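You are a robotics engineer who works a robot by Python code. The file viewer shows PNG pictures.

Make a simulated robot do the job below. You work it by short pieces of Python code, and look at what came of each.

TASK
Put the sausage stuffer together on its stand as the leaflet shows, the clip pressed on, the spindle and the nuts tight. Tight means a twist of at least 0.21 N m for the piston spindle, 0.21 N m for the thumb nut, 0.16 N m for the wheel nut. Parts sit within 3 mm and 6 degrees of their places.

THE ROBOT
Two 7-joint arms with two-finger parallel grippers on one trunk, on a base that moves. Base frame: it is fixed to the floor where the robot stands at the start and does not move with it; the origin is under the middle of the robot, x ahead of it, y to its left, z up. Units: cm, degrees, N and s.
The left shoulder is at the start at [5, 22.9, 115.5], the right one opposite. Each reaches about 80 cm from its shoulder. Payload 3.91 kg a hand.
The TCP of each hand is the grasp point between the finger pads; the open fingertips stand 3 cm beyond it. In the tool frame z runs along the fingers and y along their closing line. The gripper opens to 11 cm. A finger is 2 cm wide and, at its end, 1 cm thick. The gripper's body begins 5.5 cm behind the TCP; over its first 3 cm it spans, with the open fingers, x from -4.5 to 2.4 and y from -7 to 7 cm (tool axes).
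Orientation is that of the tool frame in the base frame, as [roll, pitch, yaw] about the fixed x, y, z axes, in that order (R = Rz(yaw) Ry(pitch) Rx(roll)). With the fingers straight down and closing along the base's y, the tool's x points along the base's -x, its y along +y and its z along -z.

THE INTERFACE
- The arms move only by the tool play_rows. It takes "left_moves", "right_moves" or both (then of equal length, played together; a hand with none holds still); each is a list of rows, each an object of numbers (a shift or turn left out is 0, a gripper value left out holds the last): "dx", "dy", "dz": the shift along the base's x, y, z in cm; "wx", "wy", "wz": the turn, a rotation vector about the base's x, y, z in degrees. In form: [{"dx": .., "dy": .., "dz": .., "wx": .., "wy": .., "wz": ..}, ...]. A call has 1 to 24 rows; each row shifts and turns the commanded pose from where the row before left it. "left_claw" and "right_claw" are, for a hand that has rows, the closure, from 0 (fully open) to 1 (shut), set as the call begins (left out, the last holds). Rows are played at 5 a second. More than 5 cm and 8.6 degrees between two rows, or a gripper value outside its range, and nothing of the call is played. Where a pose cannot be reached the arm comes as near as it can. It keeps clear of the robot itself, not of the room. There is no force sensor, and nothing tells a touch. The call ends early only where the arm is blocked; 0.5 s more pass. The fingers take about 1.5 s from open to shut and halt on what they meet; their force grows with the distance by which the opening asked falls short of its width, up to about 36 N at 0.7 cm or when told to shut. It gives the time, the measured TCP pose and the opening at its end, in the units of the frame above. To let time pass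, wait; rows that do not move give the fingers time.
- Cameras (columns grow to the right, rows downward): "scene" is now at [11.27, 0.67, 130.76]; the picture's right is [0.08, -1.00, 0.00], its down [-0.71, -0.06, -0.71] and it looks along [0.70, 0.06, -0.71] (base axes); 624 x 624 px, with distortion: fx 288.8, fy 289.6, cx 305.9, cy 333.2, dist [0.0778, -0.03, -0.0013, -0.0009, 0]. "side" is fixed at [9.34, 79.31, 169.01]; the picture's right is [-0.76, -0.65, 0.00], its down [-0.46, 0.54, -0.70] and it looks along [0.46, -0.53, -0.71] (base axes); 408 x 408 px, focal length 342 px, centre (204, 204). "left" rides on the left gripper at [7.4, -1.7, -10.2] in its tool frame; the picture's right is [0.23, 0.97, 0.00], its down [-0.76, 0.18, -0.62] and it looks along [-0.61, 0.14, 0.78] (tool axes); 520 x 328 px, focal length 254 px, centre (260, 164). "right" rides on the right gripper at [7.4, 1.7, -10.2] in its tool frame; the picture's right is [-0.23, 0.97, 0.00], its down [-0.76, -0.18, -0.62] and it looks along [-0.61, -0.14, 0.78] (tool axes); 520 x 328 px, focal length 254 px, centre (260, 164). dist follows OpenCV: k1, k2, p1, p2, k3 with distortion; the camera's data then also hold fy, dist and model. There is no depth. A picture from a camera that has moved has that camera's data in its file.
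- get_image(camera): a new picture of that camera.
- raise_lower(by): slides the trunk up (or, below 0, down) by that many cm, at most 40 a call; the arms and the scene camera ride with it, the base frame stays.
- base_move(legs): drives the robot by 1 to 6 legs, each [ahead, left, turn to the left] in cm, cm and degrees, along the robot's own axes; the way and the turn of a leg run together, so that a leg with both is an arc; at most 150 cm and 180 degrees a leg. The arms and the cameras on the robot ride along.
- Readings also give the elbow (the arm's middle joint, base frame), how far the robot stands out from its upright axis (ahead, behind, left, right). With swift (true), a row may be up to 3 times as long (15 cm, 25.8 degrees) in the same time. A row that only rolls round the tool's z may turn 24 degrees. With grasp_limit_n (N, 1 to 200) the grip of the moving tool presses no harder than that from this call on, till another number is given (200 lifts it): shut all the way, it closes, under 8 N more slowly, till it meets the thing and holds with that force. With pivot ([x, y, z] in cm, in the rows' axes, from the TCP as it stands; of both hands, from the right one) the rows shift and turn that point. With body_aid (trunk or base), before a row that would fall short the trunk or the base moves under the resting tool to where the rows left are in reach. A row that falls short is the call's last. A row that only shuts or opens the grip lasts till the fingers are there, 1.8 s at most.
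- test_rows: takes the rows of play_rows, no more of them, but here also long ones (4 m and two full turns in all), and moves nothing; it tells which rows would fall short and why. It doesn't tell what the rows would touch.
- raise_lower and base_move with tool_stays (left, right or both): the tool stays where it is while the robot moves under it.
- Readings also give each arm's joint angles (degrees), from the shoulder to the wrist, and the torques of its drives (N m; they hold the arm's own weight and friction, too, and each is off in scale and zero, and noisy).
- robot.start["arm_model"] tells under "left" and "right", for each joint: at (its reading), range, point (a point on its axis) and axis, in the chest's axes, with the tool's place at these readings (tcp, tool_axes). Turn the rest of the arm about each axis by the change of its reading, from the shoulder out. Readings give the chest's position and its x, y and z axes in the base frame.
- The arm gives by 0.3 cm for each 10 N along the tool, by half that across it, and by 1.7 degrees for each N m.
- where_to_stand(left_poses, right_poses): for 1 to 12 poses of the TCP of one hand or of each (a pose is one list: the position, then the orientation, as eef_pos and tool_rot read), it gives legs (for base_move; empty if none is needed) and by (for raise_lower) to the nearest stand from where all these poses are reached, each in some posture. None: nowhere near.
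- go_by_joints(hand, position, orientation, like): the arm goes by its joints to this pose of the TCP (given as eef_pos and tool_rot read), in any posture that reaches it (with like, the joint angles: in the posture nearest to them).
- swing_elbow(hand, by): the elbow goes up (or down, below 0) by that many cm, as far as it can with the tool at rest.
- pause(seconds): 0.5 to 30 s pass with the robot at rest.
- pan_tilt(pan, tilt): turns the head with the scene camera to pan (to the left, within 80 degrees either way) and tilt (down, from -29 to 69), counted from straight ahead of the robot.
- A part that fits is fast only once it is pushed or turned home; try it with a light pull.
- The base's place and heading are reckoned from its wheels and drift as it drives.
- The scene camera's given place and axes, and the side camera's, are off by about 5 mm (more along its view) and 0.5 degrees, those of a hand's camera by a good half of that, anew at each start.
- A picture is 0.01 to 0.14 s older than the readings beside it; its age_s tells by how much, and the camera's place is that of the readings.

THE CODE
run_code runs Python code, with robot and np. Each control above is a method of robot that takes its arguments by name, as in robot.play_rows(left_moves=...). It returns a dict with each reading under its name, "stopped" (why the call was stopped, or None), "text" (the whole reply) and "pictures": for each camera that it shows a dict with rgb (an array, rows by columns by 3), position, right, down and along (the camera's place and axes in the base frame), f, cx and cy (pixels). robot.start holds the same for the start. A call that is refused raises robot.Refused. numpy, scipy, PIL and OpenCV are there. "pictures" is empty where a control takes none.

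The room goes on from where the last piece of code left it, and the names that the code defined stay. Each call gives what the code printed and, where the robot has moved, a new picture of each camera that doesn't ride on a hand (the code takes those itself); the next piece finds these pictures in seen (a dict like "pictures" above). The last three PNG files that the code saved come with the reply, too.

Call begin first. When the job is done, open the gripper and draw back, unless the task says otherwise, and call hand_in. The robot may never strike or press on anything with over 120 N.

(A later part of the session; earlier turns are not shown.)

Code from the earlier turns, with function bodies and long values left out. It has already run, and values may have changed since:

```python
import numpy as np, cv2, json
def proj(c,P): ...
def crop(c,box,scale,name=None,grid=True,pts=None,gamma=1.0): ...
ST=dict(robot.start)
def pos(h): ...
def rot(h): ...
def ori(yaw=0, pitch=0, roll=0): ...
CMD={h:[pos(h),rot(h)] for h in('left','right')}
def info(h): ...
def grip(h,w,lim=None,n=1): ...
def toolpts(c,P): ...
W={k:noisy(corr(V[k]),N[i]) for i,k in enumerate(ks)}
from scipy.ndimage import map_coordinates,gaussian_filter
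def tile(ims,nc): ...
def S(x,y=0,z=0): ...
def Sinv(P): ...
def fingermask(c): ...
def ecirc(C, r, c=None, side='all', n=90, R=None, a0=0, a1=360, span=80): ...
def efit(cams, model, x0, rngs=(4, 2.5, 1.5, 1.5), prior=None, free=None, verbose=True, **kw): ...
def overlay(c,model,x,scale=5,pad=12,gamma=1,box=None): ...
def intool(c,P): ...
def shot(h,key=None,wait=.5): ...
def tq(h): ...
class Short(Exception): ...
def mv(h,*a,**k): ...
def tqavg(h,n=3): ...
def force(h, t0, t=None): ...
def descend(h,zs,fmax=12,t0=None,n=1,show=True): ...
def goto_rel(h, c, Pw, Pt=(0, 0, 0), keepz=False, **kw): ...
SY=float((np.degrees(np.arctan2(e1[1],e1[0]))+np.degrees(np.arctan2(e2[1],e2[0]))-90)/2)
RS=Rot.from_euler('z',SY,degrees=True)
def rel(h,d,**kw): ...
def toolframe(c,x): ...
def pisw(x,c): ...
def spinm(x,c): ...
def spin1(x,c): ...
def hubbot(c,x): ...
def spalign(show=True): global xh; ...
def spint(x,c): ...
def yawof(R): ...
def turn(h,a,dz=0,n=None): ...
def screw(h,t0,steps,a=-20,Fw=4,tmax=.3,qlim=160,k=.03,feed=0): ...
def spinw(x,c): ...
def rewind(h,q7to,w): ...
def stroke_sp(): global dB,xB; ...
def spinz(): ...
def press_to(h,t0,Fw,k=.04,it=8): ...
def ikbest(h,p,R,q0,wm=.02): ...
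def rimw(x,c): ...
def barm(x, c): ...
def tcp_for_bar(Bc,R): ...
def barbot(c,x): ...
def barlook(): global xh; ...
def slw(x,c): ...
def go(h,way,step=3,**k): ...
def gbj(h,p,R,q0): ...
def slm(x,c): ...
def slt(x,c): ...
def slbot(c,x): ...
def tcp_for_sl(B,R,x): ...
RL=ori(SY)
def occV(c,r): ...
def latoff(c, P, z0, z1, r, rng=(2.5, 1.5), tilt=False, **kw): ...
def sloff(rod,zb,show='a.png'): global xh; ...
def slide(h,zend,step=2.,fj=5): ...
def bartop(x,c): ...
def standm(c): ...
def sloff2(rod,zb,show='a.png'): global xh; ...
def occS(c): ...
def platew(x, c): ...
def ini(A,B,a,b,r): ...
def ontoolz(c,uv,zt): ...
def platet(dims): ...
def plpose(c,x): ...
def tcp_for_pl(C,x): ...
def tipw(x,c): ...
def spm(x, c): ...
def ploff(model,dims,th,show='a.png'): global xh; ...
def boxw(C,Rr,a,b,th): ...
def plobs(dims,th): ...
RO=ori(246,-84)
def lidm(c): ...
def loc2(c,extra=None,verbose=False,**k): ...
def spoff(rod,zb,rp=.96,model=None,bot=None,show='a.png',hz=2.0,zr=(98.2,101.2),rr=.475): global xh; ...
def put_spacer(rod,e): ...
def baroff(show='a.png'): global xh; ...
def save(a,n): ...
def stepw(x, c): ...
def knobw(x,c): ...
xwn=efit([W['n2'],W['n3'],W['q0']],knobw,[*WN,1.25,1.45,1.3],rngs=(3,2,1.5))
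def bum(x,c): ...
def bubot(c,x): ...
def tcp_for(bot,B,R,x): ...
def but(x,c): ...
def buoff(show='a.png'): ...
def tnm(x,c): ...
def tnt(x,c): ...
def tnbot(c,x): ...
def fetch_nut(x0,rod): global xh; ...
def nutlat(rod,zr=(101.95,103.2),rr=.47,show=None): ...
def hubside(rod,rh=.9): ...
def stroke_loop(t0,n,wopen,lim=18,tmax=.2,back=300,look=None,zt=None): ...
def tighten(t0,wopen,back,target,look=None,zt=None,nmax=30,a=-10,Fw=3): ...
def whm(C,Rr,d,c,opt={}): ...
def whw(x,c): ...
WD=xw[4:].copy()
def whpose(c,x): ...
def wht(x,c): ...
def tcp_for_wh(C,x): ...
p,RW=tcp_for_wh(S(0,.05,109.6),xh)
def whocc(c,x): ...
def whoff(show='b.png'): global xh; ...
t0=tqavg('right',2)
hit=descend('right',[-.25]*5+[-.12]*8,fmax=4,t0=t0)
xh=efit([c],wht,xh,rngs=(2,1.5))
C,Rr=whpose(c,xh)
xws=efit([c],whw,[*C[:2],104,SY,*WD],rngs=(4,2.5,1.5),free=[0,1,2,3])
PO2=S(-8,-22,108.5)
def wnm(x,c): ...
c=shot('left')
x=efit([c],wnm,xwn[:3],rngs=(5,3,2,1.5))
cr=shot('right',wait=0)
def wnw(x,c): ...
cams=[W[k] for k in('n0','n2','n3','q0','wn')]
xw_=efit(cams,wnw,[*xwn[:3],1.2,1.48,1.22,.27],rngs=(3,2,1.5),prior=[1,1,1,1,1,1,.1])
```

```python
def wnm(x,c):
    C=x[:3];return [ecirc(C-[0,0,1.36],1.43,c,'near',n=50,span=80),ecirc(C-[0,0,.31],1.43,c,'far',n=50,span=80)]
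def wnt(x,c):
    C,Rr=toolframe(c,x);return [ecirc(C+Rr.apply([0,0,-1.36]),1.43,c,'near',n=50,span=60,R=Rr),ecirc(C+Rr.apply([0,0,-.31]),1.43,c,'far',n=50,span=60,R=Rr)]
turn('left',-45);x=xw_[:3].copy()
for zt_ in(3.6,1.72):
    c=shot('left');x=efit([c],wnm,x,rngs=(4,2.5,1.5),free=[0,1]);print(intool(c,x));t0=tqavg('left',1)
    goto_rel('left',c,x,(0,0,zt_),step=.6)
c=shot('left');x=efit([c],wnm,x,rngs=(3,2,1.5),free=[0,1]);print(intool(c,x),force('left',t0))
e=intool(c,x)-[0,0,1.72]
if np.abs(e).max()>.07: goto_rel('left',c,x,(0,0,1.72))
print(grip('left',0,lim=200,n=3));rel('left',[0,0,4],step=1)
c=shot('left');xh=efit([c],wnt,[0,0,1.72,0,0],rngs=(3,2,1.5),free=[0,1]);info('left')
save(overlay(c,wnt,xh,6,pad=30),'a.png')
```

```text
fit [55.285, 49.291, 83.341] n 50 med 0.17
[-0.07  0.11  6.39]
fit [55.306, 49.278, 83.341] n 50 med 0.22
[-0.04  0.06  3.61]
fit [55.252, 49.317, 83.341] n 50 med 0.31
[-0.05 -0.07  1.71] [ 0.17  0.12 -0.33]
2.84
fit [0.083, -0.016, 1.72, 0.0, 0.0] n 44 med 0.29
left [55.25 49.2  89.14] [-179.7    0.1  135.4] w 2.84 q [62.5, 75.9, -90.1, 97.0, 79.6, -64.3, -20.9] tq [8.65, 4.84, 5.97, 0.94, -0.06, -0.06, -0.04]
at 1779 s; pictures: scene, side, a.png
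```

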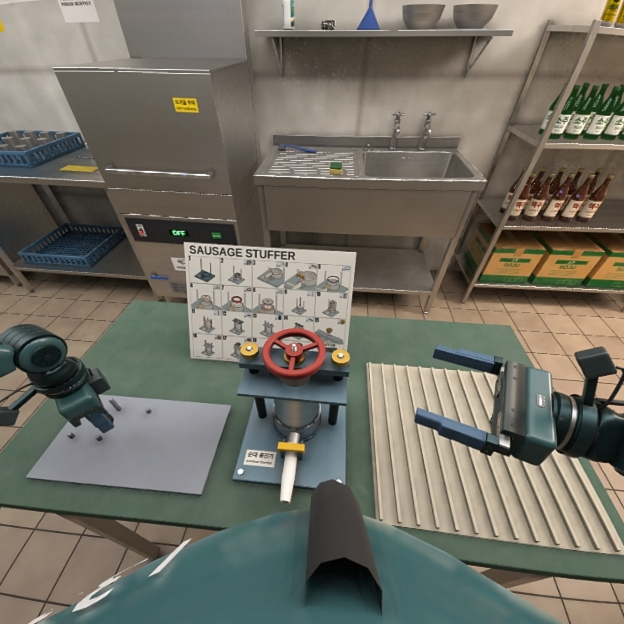

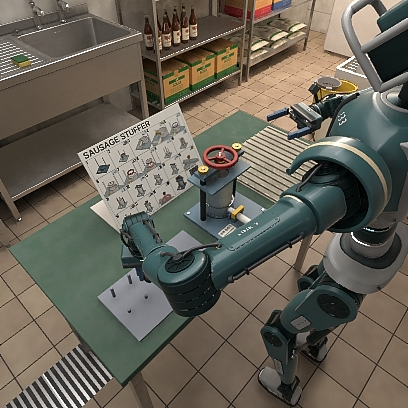

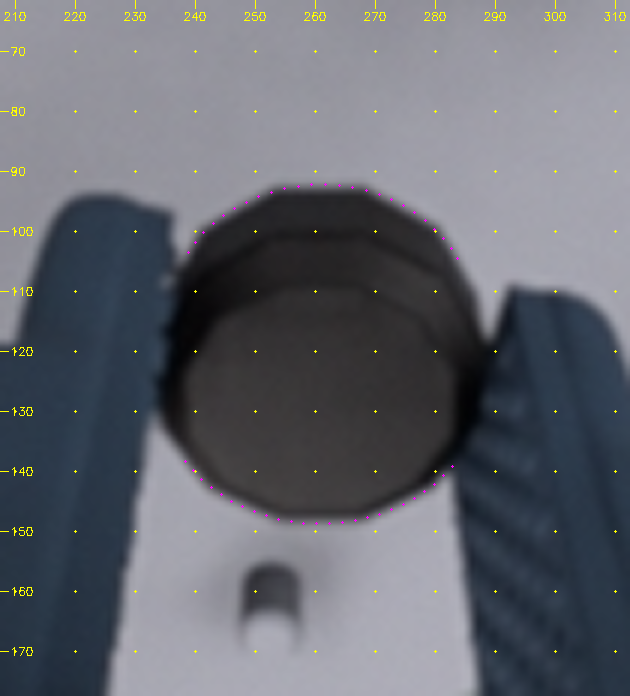

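```python
WNH=2.62
def wnbot(c,x):
    C,Rr=toolframe(c,x);return C+Rr.apply([0,0,-WNH]),Rr.as_rotvec(degrees=True)
p=CMD['left'][0]
go('left',[([p[0],p[1]-3,114],ori(-20)),(S(-2,12,114),RL),(tcp_for(wnbot,S(.08,.06,108.3),RL,xh),RL)]);info('left')
def wnlat():
    cl=shot('left');B=wnbot(cl,xh)[0];P0=S(.08,.06)
    v=(P0-cl['position'])[:2];v/=np.linalg.norm(v);n=np.array([-v[1],v[0],0]);v=np.r_[v,0]
    def m(x,c):
        P=P0+n*x[0]+v*x[1];return [ecirc(P+[0,0,104.1],1.5,c,'near',n=60,span=85),ecirc(P+[0,0,102.7],1.9,c,'near',n=40,span=45)]
    x=efit([cl],m,[0.,0.],rngs=(3,2,1.5),verbose=False,thr=4)
    o=(B-P0)@n-x[0];o2=(B-P0)@v-x[1];print('yaw',round(yawof(cl['R'])),'B',Sinv(B),'hub',np.round(x,2),'lat off',round(o,3),'along',round(o2,2),'off',RS.inv().apply(o*n+o2*v))
    return o,n,overlay(cl,lambda _,c:m(x,c)+wnt(xh,c),None,5,box=(215,40,305,160))
o2,n2,a2=wnlat();turn('left',85);o1,n1,a1=wnlat();info('left')
e=np.r_[np.linalg.solve(np.array([n1[:2],n2[:2]]),[o1,o2]),0];print(RS.inv().apply(e))
cr=shot('right',wait=0)
save(tile([a2,a1,crop(cr,(215,0,295,80),7.5)],3),'b.png')
```

```text
left [ 60.93  11.05 112.82] [-179.8   -0.2  178.4] w 2.84 q [89.1, 22.8, -79.9, 95.9, 90.4, -99.7, 71.8] tq [14.1, 0.34, 7.16, -0.05, -0.03, 0.05, -0.1]
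yaw -2 B [ -0.25  -0.03 108.51] hub [-0.03 -0.04] lat off 0.018 along -0.3 off [-0.29 -0.05  0.  ]
yaw 83 B [ -0.02   0.02 108.44] hub [ 0.02 -0.06] lat off 0.088 along 0.04 off [-0.09  0.02  0.  ]
left [ 61.07  11.22 112.77] [-179.9   -0.2  -97.1] w 2.84 q [87.9, 23.0, -79.0, 96.3, 89.2, -100.2, 156.3] tq [14.29, 0.42, 6.69, 0.39, -0.02, -0.03, -0.07]
[-0.09 -0.    0.  ]
at 1788 s; pictures: scene, side, b.png
```

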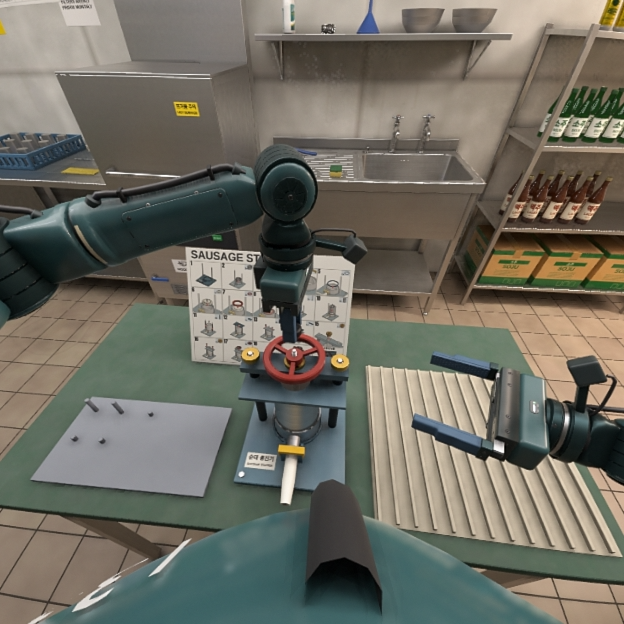

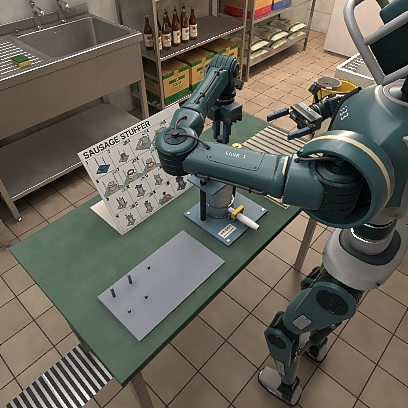

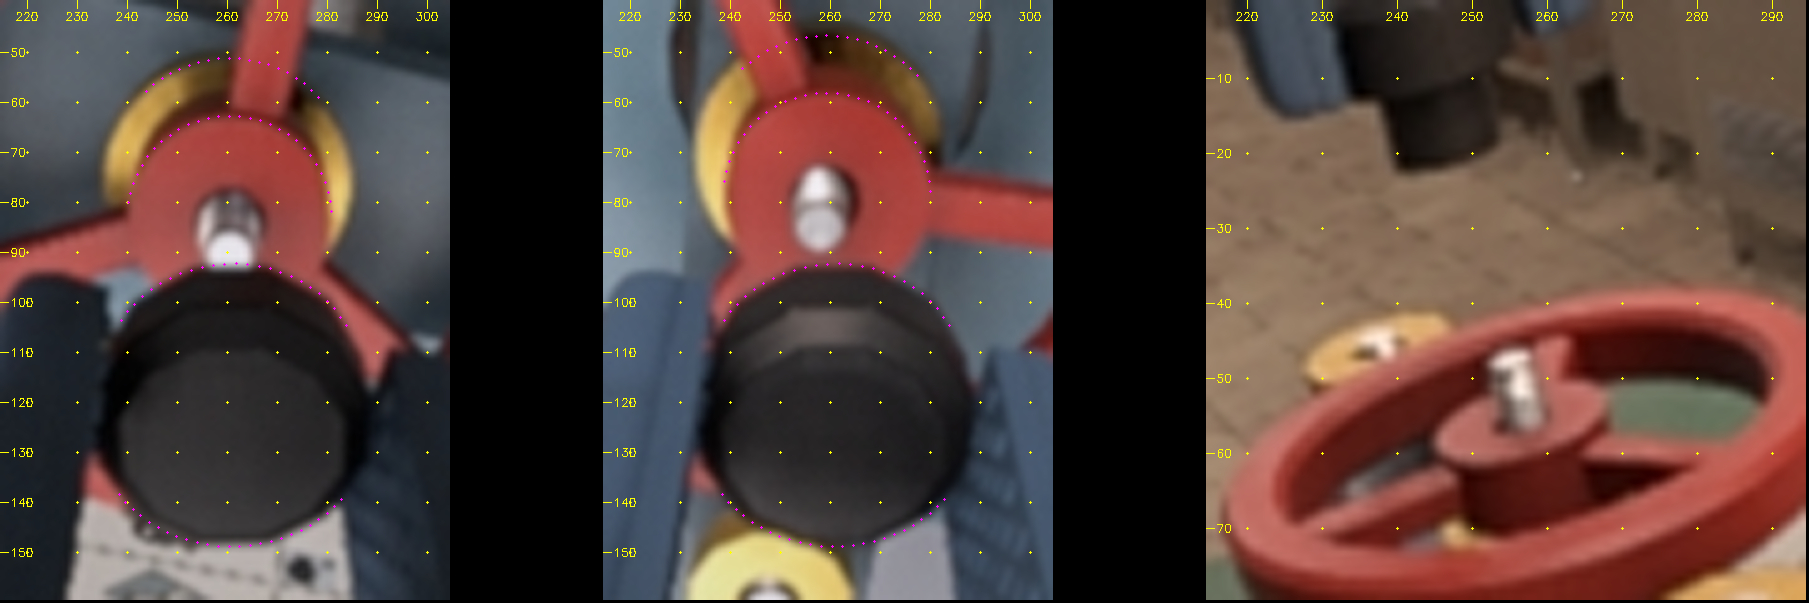

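```python
cl=shot('left');B=wnbot(cl,xh)[0];xs=efit([cl],spm,S(.15,.06,105.25),rngs=(3,2,1.5),free=[0,1]);e=B-xs;e[2]=0;print(RS.inv().apply(e),Sinv(xs))
rel('left',-e*.85+[0,0,-2.7],step=.9)
def wnside():
    cr=shot('right');B=wnbot({'tcp':pos('left'),'R':rot('left')},xh)[0];P=S(.15,.06)
    a,r,n,m2=latoff(cr,P,104.3,105.1,.36,rng=(2.5,1.5));b,rb,_,m3=latoff(cr,P,B[2]+.05,B[2]+.9,.8,rng=(3,2,1.5),thr=3)
    print('right: stud',round(a,2),round(r,2),'shank',round(b,2),round(rb,2),'off',round(b-a,2),'n',np.round(RS.inv().apply(n),2),'B',Sinv(B));u=proj(cr,P+[0,0,105.5])
    return b-a,n,overlay(cr,lambda x,c:m2+m3,None,10,box=(u[0]-32,u[1]-35,u[0]+32,u[1]+28))
o3,n3,a3=wnside();o1,n1,a1=wnlat()
save(tile([a1,a3],2),'a.png')
```

```text
fit [61.33, 11.033, 105.25] n 24 med 0.17
[-0.18  0.04  0.  ] [  0.16  -0.02 105.25]
right: stud 0.04 0.15 shank 0.12 0.85 off 0.08 n [-0.95  0.31  0.  ] B [  0.07  -0.01 105.76]
yaw 83 B [  0.15  -0.   105.82] hub [ 0.05 -0.08] lat off -0.114 along 0.01 off [0.11 0.03 0.  ]
at 1791 s; pictures: scene, side, a.png
```

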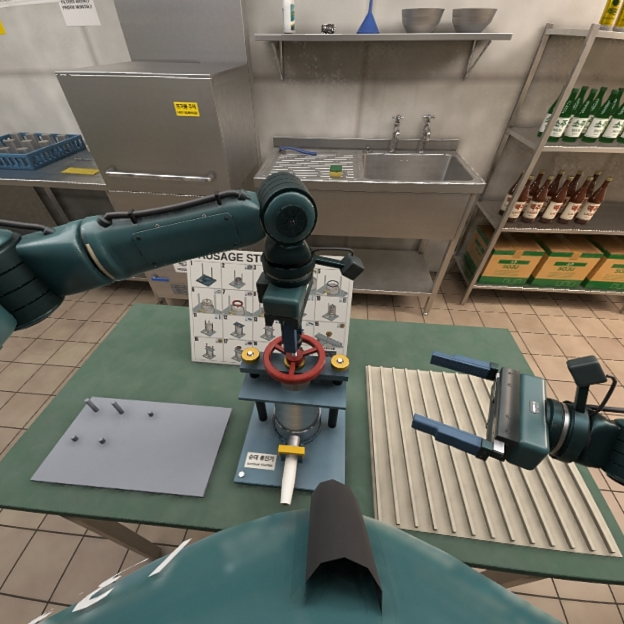

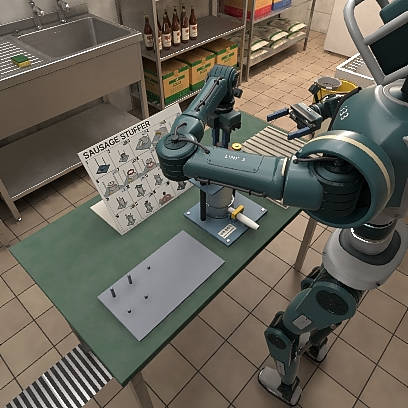

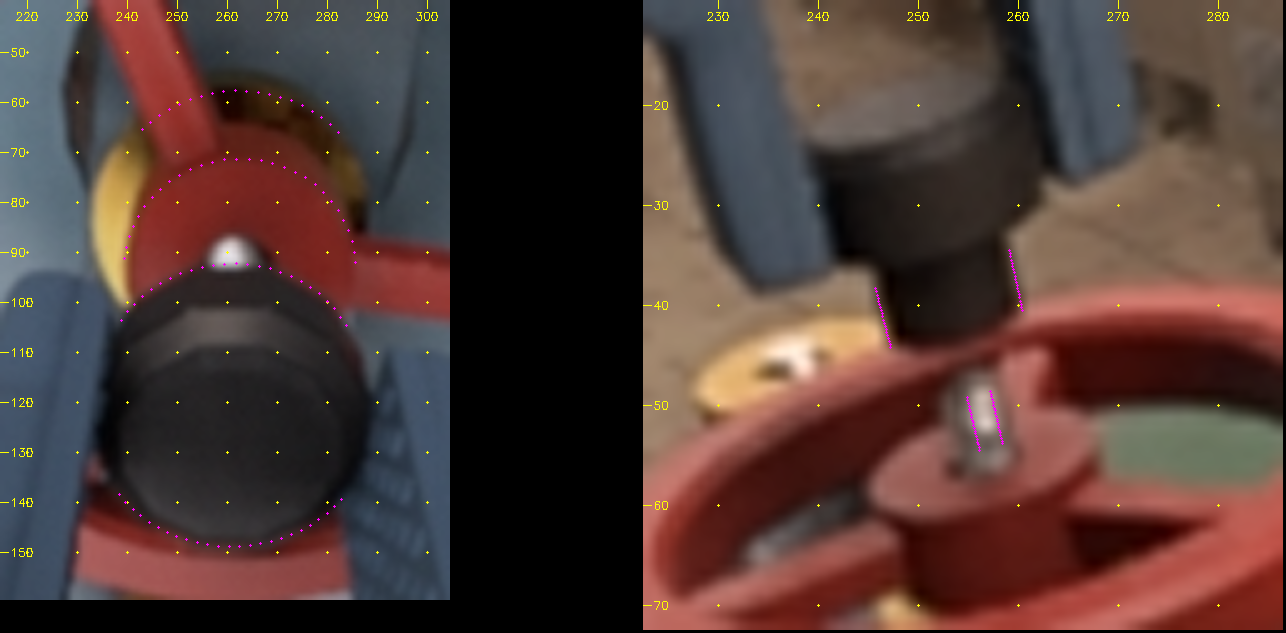

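```python
rel('left',[0,0,-.15]);t0=tqavg('left',3)
hit=descend('left',[-.15]*4+[-.1]*14,fmax=4,t0=t0);print(hit)
cl=shot('left');x_=efit([cl],wnt,xh,rngs=(2,1.5),free=[0,1]);print(Sinv(wnbot(cl,x_)[0]));cr=shot('right',wait=0)
save(tile([overlay(cl,wnt,x_,5,box=(215,40,305,160)),crop(cr,(222,12,290,75),10)],2),'b.png')
```

```text
cmd [  0.32   0.04 109.64] meas [  0.08   0.06 109.84] F [-0.4  0.1  0.8]
cmd [  0.32   0.04 109.49] meas [  0.06   0.13 109.7 ] F [-0.2  0.1  0.9]
cmd [  0.32   0.04 109.34] meas [  0.14   0.07 109.62] F [-0.1  0.1  0.7]
cmd [  0.32   0.04 109.19] meas [ -0.01   0.16 109.45] F [-0.4  0.4  1.3]
cmd [  0.32   0.04 109.09] meas [  0.1    0.04 109.35] F [-0.  -0.   1.1]
cmd [  0.32   0.04 108.99] meas [  0.09   0.07 109.18] F [ 0.3 -0.5  1.2]
cmd [  0.32   0.04 108.89] meas [  0.09   0.25 108.99] F [ 0.5 -1.4 -2.5]
cmd [  0.32   0.04 108.79] meas [  0.09   0.25 108.99] F [ 0.3 -1.3 -2.4]
cmd [  0.32   0.04 108.69] meas [  0.1    0.21 108.98] F [-0.7 -1.3  2.1]
cmd [  0.32   0.04 108.59] meas [  0.09   0.2  108.98] F [ 0.  -1.7  2.4]
cmd [  0.32   0.04 108.49] meas [  0.06   0.23 108.98] F [-0.2 -2.1  7.4]
True
fit [0.059, -0.008, 1.72, 0.0, 0.0] n 41 med 0.31
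[  0.15   0.1  104.72]
at 1799 s; pictures: scene, side, b.png
```

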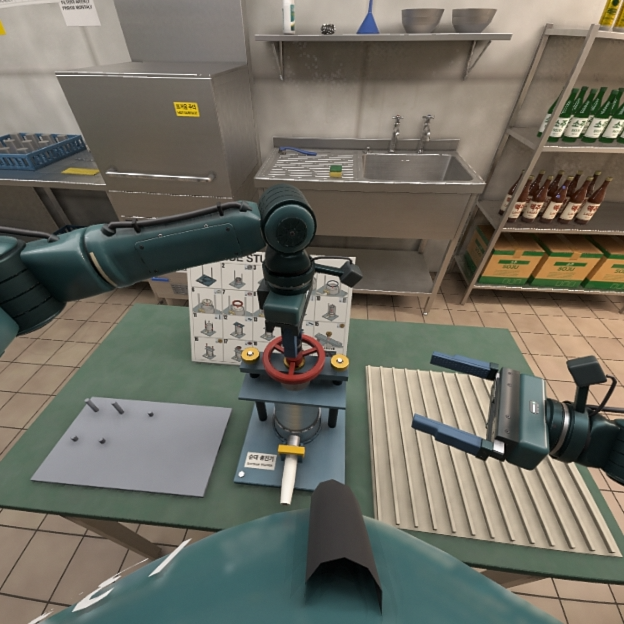

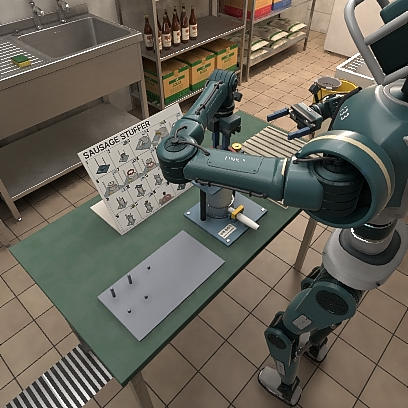

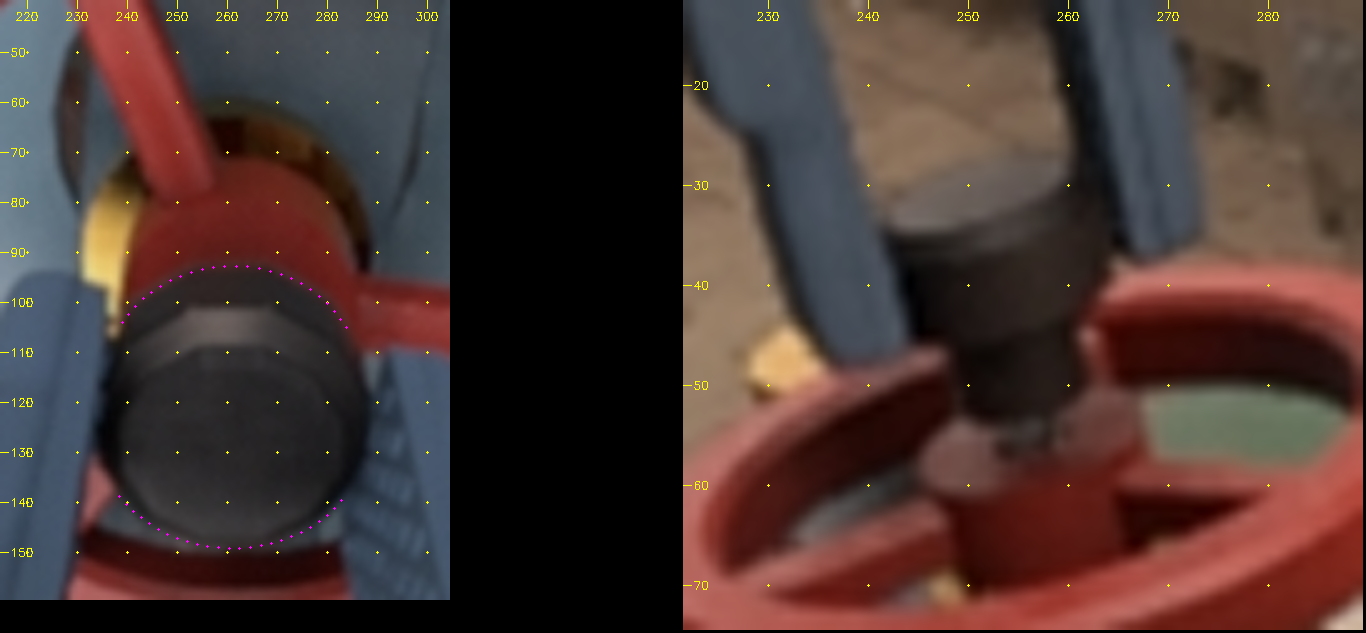

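```python
print(grip('left',0,lim=18,n=2))
print(screw('left',t0,15,a=-20,Fw=5,tmax=.17))
def wheelang(c,a0=None):
    # spoke angle from the share of red along rays
    im=c['rgb'].astype(float);red=((im[...,0]>1.6*im[...,1])&(im[...,1]-im[...,2]<.13*im[...,0]+4)).astype(np.float32);msk=fingermask(c) if c['name']=='left' else np.zeros(red.shape)
    A=np.arange(-60,60,.5);sc=[]
    for a in A:
        P=np.vstack([S(.05+r*np.cos(np.radians(a+k))-t*np.sin(np.radians(a+k)),.03+r*np.sin(np.radians(a+k))+t*np.cos(np.radians(a+k)),103.6) for k in(180,60,-60) for r in np.linspace(2.4,3.8,8) for t in(-.35,-.17,0,.17,.35)])
        uv=proj(c,P);ok=(uv[:,0]>0)&(uv[:,0]<518)&(uv[:,1]>0)&(uv[:,1]<326);uv=uv[ok]
        sc.append(map_coordinates(red,[uv[:,1],uv[:,0]],order=1).sum())
    sc=gaussian_filter(np.array(sc),3,mode='wrap');return A[np.argmax(sc)]
cl=shot('left');cr=shot('right',wait=0);print('wheel',wheelang(cl))
save(tile([crop(cl,(160,0,360,200),3.5),crop(cr,(205,12,310,95),8)],2),'a.png')
```

```text
2.86
yaw    62.8 lag   0.3 q7  136.0 cmdz 108.53 z 109.08 F [ 0.1 -2.6  4.9] t7 -0.05 w 2.88
yaw    42.8 lag   0.5 q7  116.2 cmdz 108.53 z 109.08 F [ 0.6 -2.1  4.6] t7 -0.05 w 2.88
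yaw    22.8 lag   0.2 q7   95.8 cmdz 108.52 z 109.07 F [ 1.  -2.5  5.2] t7 -0.04 w 2.88
yaw     2.8 lag   0.4 q7   75.9 cmdz 108.53 z 109.06 F [ 0.6 -2.9  5.3] t7 -0.04 w 2.88
yaw   -17.2 lag   0.2 q7   55.8 cmdz 108.54 z 109.06 F [ 0.5 -2.6  3.6] t7 -0.06 w 2.88
yaw   -37.2 lag   0.2 q7   35.7 cmdz 108.50 z 109.05 F [ 0.6 -2.8  4.8] t7 -0.06 w 2.88
yaw   -57.2 lag   0.1 q7   15.5 cmdz 108.49 z 109.04 F [ 0.6 -2.9  4.8] t7 -0.04 w 2.88
yaw   -77.2 lag   0.3 q7   -4.2 cmdz 108.48 z 109.04 F [ 0.2 -2.5  5.1] t7 -0.06 w 2.88
yaw   -97.2 lag   0.2 q7  -24.3 cmdz 108.49 z 109.03 F [ 0.6 -2.9  5. ] t7 -0.05 w 2.88
yaw  -117.2 lag   0.1 q7  -44.4 cmdz 108.48 z 108.93 F [ 0.1 -4.1  4.9] t7 -0.05 w 2.88
yaw  -137.2 lag   0.2 q7  -64.2 cmdz 108.48 z 108.92 F [ 0.4 -4.   5.1] t7 -0.05 w 2.88
yaw  -157.2 lag   0.0 q7  -84.4 cmdz 108.48 z 108.92 F [-0.6 -2.3  5.3] t7 -0.05 w 2.88
yaw  -177.2 lag   0.3 q7 -104.1 cmdz 108.49 z 108.91 F [-0.4 -2.4  5.7] t7 -0.00 w 2.88
yaw   162.8 lag   0.2 q7 -123.9 cmdz 108.51 z 108.90 F [-0.  -1.9  3.3] t7 -0.03 w 2.88
yaw   142.8 lag   0.2 q7 -144.1 cmdz 108.46 z 108.89 F [-1.1 -2.2  4.5] t7 -0.05 w 2.88
steps
wheel -0.5
at 1809 s; pictures: scene, side, a.png
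```

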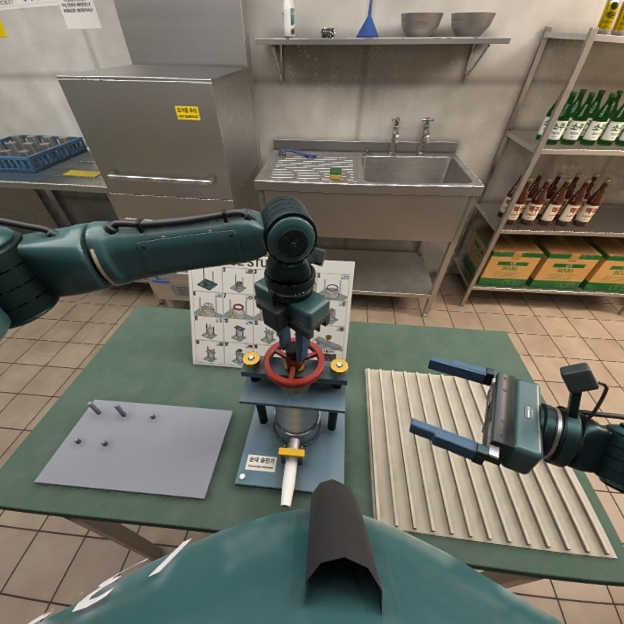

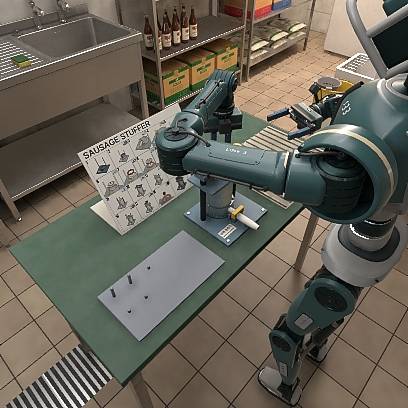

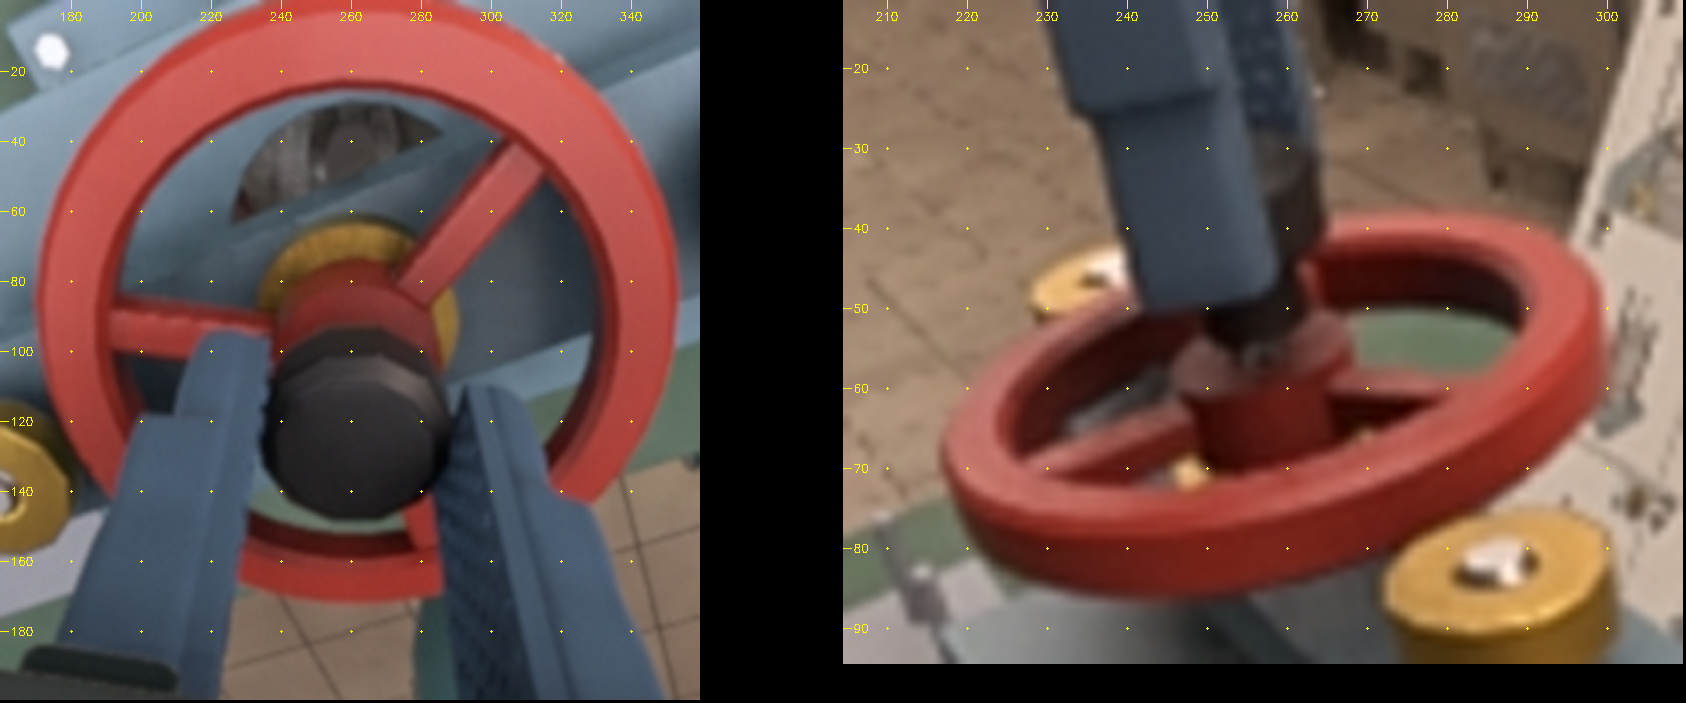

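```python
import io,contextlib
def regrip_wn(back,lim,ztop):
    F=force('left',t0);rel('left',[0,0,float(np.clip(F[2]/22+.06,0,1.3))])
    grip('left',4.2,lim=200,n=2);turn('left',back,n=int(np.ceil(back/23)))
    c=shot('left');x=efit([c],wnm,S(.13,.05,ztop),rngs=(3,2,1.5),free=[0,1],verbose=False);d=x-toolpts(c,[0,0,1.72]);print('nut in tool',np.round(intool(c,x),2),'wheel',wheelang(c))
    if np.abs(d).max()>.5: raise Short('off')
    if np.abs(d).max()>.1: rel('left',d*.7)
    print('w',grip('left',0,lim=lim,n=3))
ztop=107.18
for k in range(3):
    regrip_wn(300,18,ztop);press_to('left',t0,5)
    buf=io.StringIO()
    with contextlib.redirect_stdout(buf): r=screw('left',t0,15,a=-20,Fw=5,tmax=.14,qlim=166)
    L=buf.getvalue().strip().split('\n');print(L[0]);print(' '.join(l.split('t7 ')[1].split()[0] for l in L if 't7 ' in l));print(L[-1],r);ztop-=.125
    if r=='torque': break
cl=shot('left');cr=shot('right',wait=0);print('wheel',wheelang(cl))
save(tile([crop(cl,(160,0,360,200),3.5),crop(cr,(205,12,310,95),8)],2),'b.png')
```

```text
nut in tool [ 0.07 -0.02  1.82] wheel 0.5
w 2.88
yaw    62.8 lag   0.5 q7  135.9 cmdz 108.45 z 108.88 F [ 0.4 -1.   3.6] t7 -0.08 w 2.88
-0.08 -0.00 -0.05 -0.09 -0.04 -0.05 -0.06 -0.05 -0.05 -0.06 -0.06 -0.04 -0.05 -0.06 -0.04
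yaw   142.8 lag   0.4 q7 -143.8 cmdz 108.32 z 108.76 F [-0.5 -1.8  4.3] t7 -0.04 w 2.88 steps
nut in tool [0.03 0.03 1.71] wheel 1.0
w 2.88
yaw    62.8 lag   0.7 q7  136.1 cmdz 108.15 z 108.73 F [0.3 0.7 4. ] t7 -0.04 w 2.88
-0.04 -0.06 -0.08 -0.04 -0.03 -0.04 -0.01 -0.06 -0.04 -0.05 -0.06 -0.04 -0.04 -0.06 -0.05
yaw   142.8 lag   0.4 q7 -143.8 cmdz 108.08 z 108.69 F [-0.5 -0.2  4.3] t7 -0.05 w 2.88 steps
nut in tool [-0.    0.08  1.61] wheel 0.0
w 2.89
yaw    62.8 lag   0.4 q7  135.7 cmdz 108.26 z 108.55 F [ 0.2 -0.8  4.5] t7 -0.06 w 2.89
-0.06 -0.01 -0.07 -0.04 -0.07 -0.01 -0.05 -0.05 -0.06 -0.06 -0.05 -0.08 -0.05 -0.05 -0.04
yaw   142.8 lag   0.2 q7 -143.9 cmdz 108.13 z 108.59 F [ 0.8 -1.8  4.2] t7 -0.04 w 2.89 steps
wheel -0.5
at 1862 s; pictures: scene, side, b.png
```

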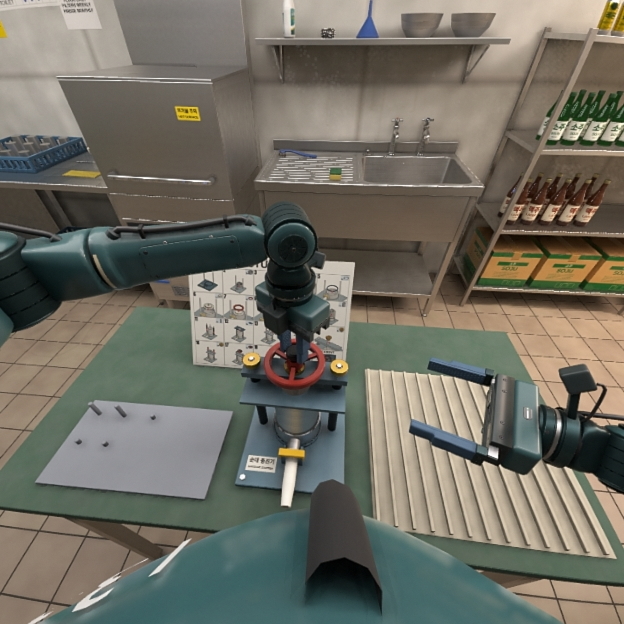

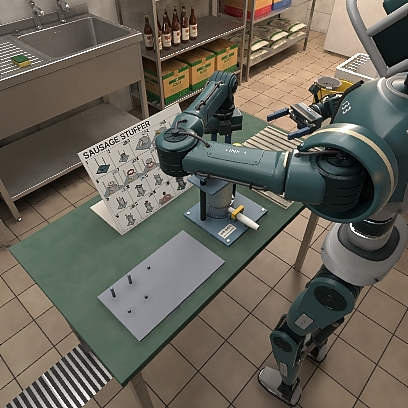

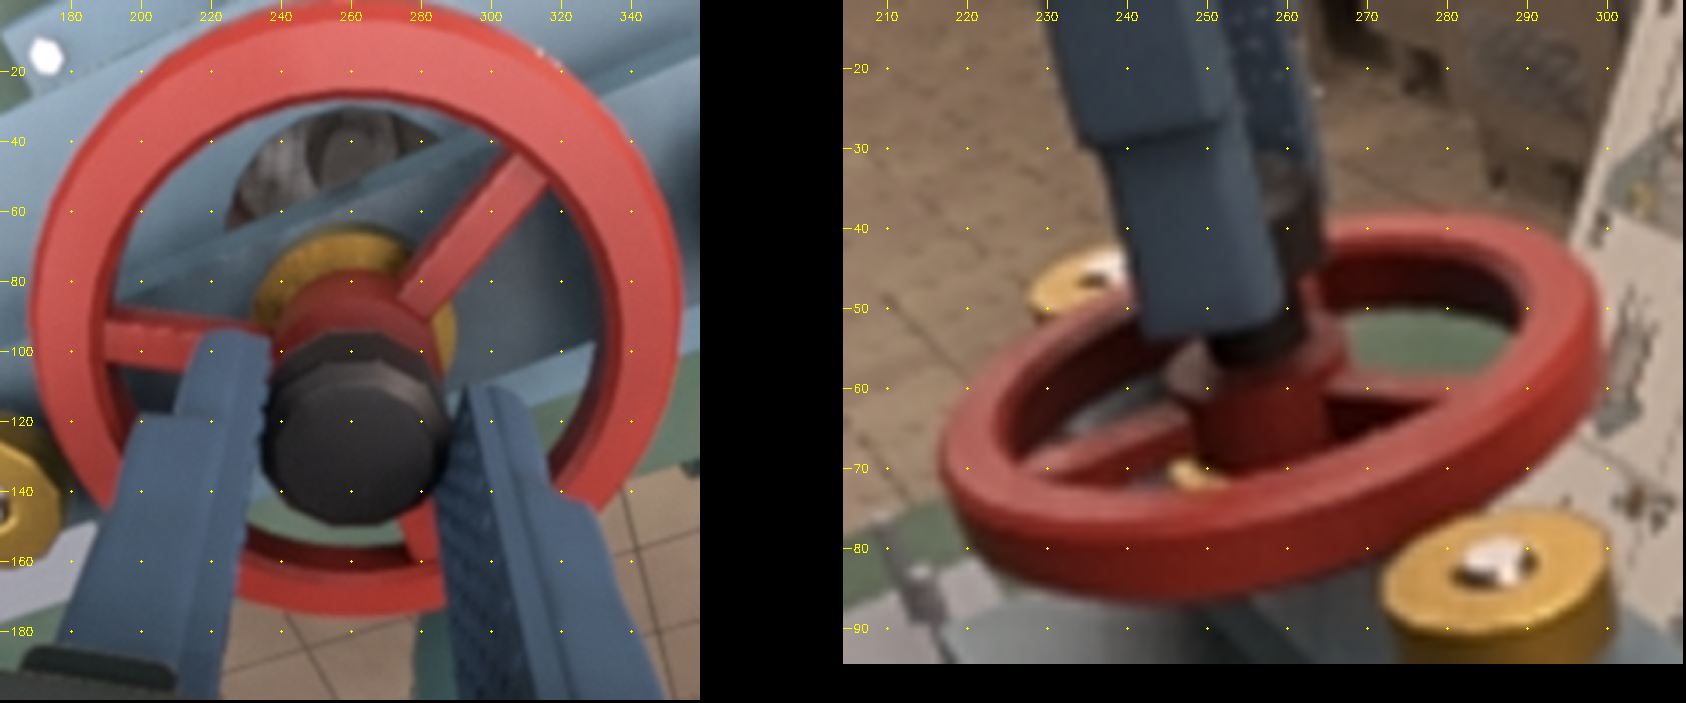

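```python
def finewn(n,a,Fw,tmax,wmax=3):
    for i in range(n):
        if ST['left_joint angles'][6]+a<-165: return 'limit'
        turn('left',a);t1=tq('left');c=shot('left');t=(tq('left')+t1)/2
        if abs(t[6]-t0[6])>.1: t=(t*2+tqavg('left',1))/3
        t7=t[6]-t0[6];wa=wheelang(c);F=force('left',t0,t)
        print(f"yaw {yawof(CMD['left'][1]):7.1f} z {pos('left')[2]:.2f} F {np.round(F,1)} t7 {t7:.3f} w {ST['left_width']} wheel {wa}")
        if abs(t7)>tmax: return 'torque'
        if abs(wa)>wmax: return 'wheel'
        if abs(F[2]-Fw)>3: rel('left',[0,0,float(np.clip((F[2]-Fw)*.03,-.15,.15))])
    return 'steps'
regrip_wn(300,200,ztop);print(press_to('left',t0,16))
print(finewn(30,-10,16,.24))
cl=shot('left');cr=shot('right',wait=0)
save(tile([crop(cl,(160,0,360,200),3.5),crop(cr,(205,12,310,95),8)],2),'a.png')
```

```text
nut in tool [ 0.04 -0.03  1.75] wheel 0.0
w 2.86
[ 0.84  2.44 17.15]
yaw    72.8 z 108.59 F [-0.3  2.6 16.8] t7 -0.023 w 2.86 wheel 0.0
yaw    62.8 z 108.58 F [-1.1  2.8 15.9] t7 -0.043 w 2.86 wheel 0.0
yaw    52.8 z 108.58 F [-1.3  2.8 15.5] t7 0.002 w 2.86 wheel -0.5
yaw    42.8 z 108.57 F [ 0.6  2.6 15.9] t7 -0.033 w 2.86 wheel -0.5
yaw    32.8 z 108.57 F [-0.6  2.5 16.4] t7 -0.023 w 2.86 wheel -0.5
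yaw    22.8 z 108.57 F [ 1.6  0.2 16. ] t7 -0.018 w 2.86 wheel -0.5
yaw    12.8 z 108.56 F [ 1.7  0.3 14.9] t7 -0.023 w 2.86 wheel -0.5
yaw     2.8 z 108.56 F [ 1.2  1.6 15.5] t7 -0.058 w 2.86 wheel -0.5
yaw    -7.2 z 108.55 F [ 1.7  0.3 15.1] t7 -0.048 w 2.86 wheel 0.5
yaw   -17.2 z 108.55 F [ 1.6 -0.3 15.7] t7 -0.023 w 2.86 wheel 0.5
yaw   -27.2 z 108.62 F [ 1.4 -0.4 15.3] t7 -0.018 w 2.86 wheel 0.5
yaw   -37.2 z 108.61 F [ 1.3 -0.3 15.4] t7 -0.023 w 2.86 wheel 0.5
yaw   -47.2 z 108.61 F [-0.  -0.7 15.2] t7 -0.063 w 2.86 wheel -0.5
yaw   -57.2 z 108.60 F [-0.1 -0.4 15.7] t7 -0.068 w 2.86 wheel -0.5
yaw   -67.2 z 108.60 F [ 0.  -0.7 13.4] t7 -0.053 w 2.86 wheel -0.5
yaw   -77.2 z 108.60 F [-0.6 -0.6 14. ] t7 -0.038 w 2.86 wheel -1.0
yaw   -87.2 z 108.59 F [ 1.5 -0.7 13.4] t7 -0.028 w 2.86 wheel -1.0
yaw   -97.2 z 108.55 F [ 1.3 -0.6 13.7] t7 -0.013 w 2.86 wheel 0.5
yaw  -107.2 z 108.54 F [ 1.5 -0.5 13.8] t7 -0.003 w 2.86 wheel -0.5
yaw  -117.2 z 108.54 F [-0.7 -0.4 14.1] t7 -0.058 w 2.86 wheel -0.5
yaw  -127.2 z 108.53 F [-0.6 -0.7 13.9] t7 -0.038 w 2.86 wheel -1.0
yaw  -137.2 z 108.53 F [-0.6 -0.5 13.6] t7 -0.110 w 2.86 wheel -1.0
yaw  -147.2 z 108.53 F [-0.6 -0.5 13.4] t7 -0.207 w 2.86 wheel -0.5
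yaw  -157.2 z 108.52 F [-0.9 -0.  13.9] t7 -0.253 w 2.86 wheel 0.5
torque
at 1896 s; pictures: scene, side, a.png
```

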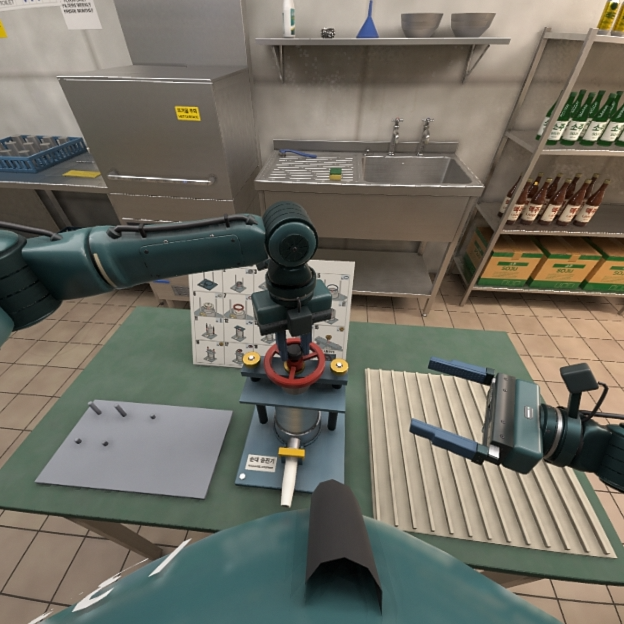

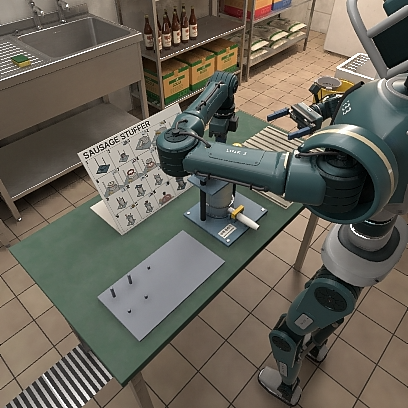

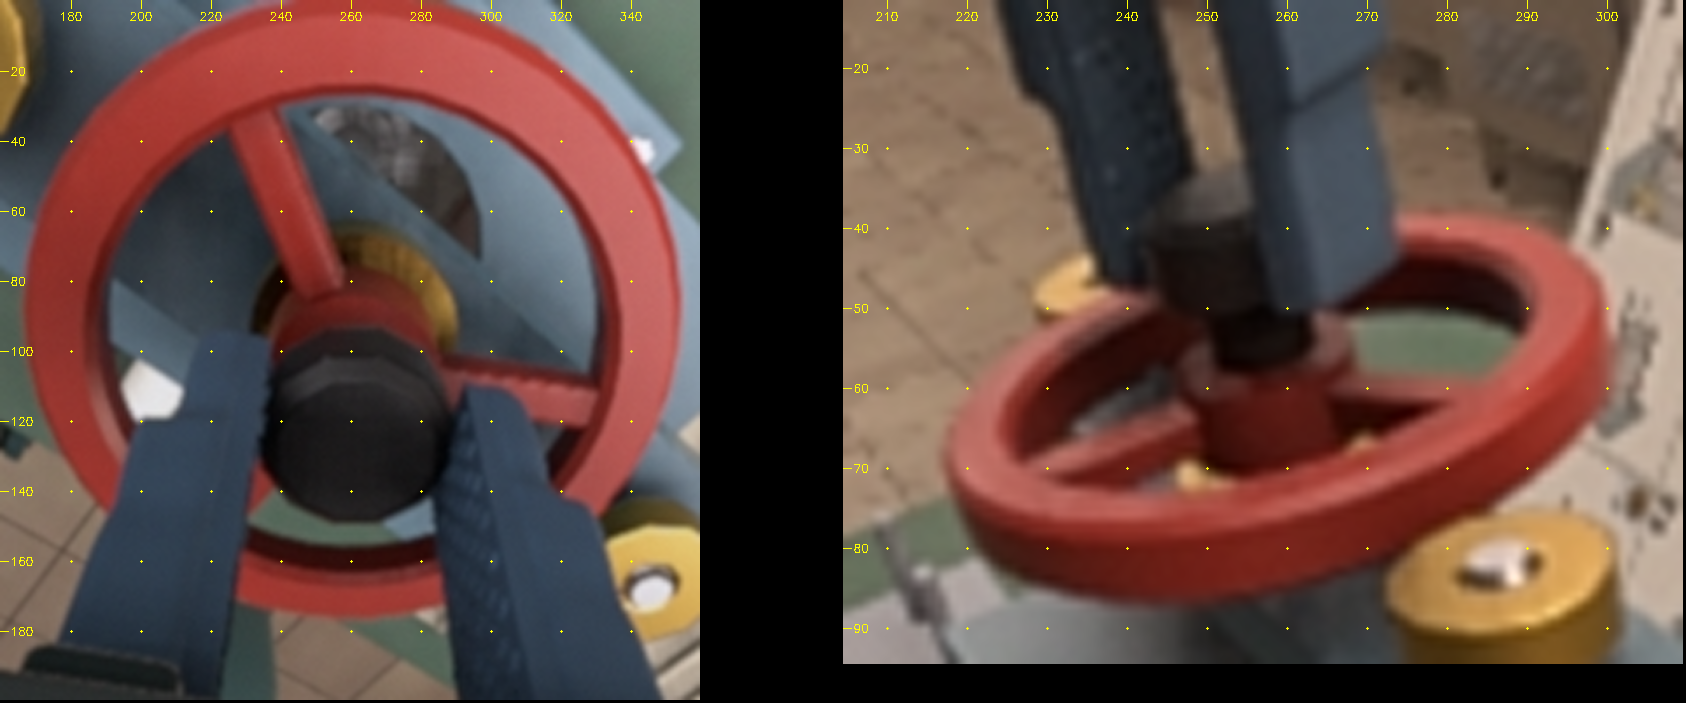

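```python
print(press_to('left',t0,19))
print(finewn(10,-3,19,.31))
print(tqavg('left',3)[6]-t0[6])
cl=shot('left');cr=shot('right',wait=0)
save(tile([crop(cl,(160,0,360,200),3.5),crop(cr,(205,12,310,95),8)],2),'b.png')
```

```text
[-1.53  0.51 18.51]
yaw  -160.2 z 108.52 F [-0.9  0.3 17.5] t7 -0.357 w 2.86 wheel -0.5
torque
-0.2666666666666666
at 1900 s; pictures: scene, side, b.png
```

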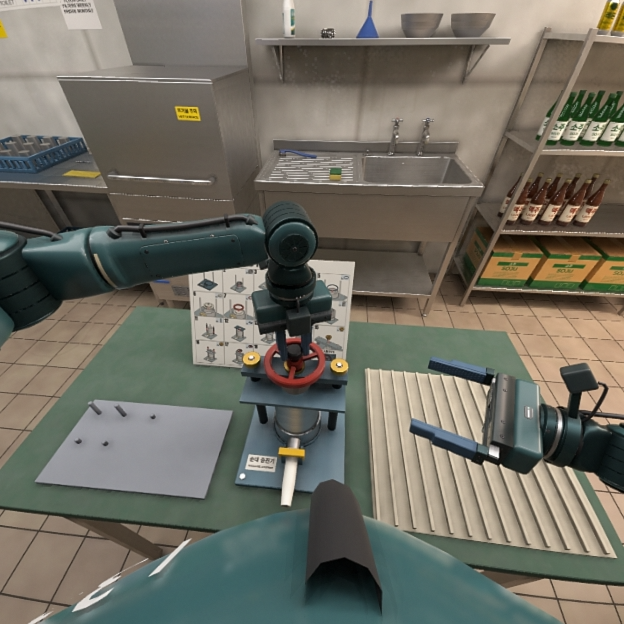

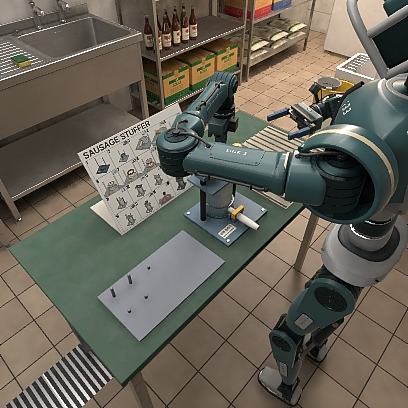

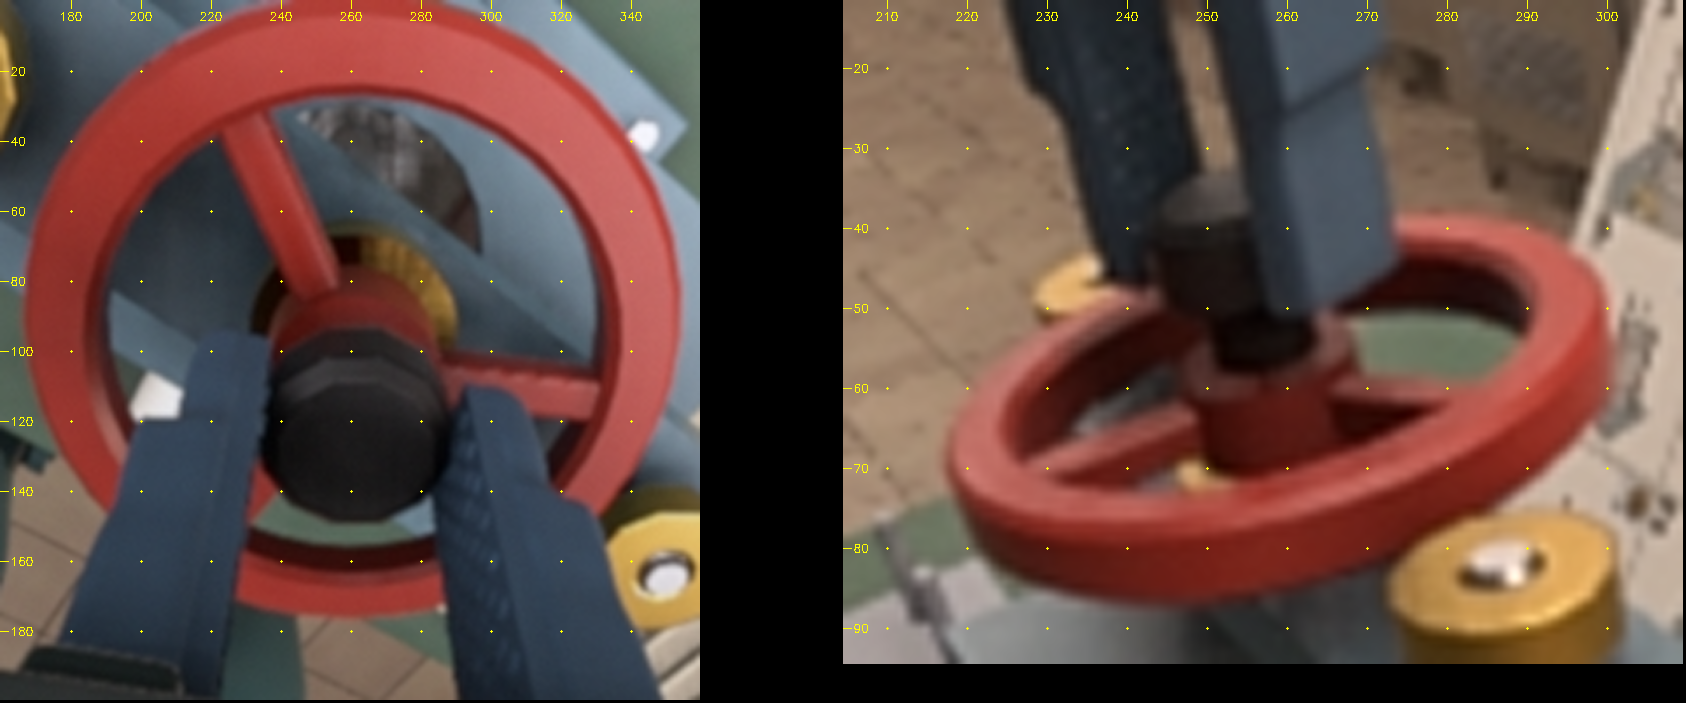

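```python
print(press_to('left',t0,3));print(tq('left')[6]-t0[6])
print(grip('left',4.6,lim=200,n=3))
p=CMD['left'][0];mv('left',[p[0],p[1],114],CMD['left'][1],step=2,maxerr=2);turn('left',158);grip('left',11)
go('left',[(S(-3,0,114),RL)])
cl=shot('left','z0');cr=shot('right','z1',wait=0);print('wheel',wheelang(cl))
save(tile([crop(cl,(100,0,420,220),3),crop(cr,(190,10,340,250),4.5)],2),'a.png')
```

```text
[ 0.2  -1.67  3.99]
-0.18333333333333335
4.65
wheel -2.5
at 1908 s; pictures: scene, side, a.png
```

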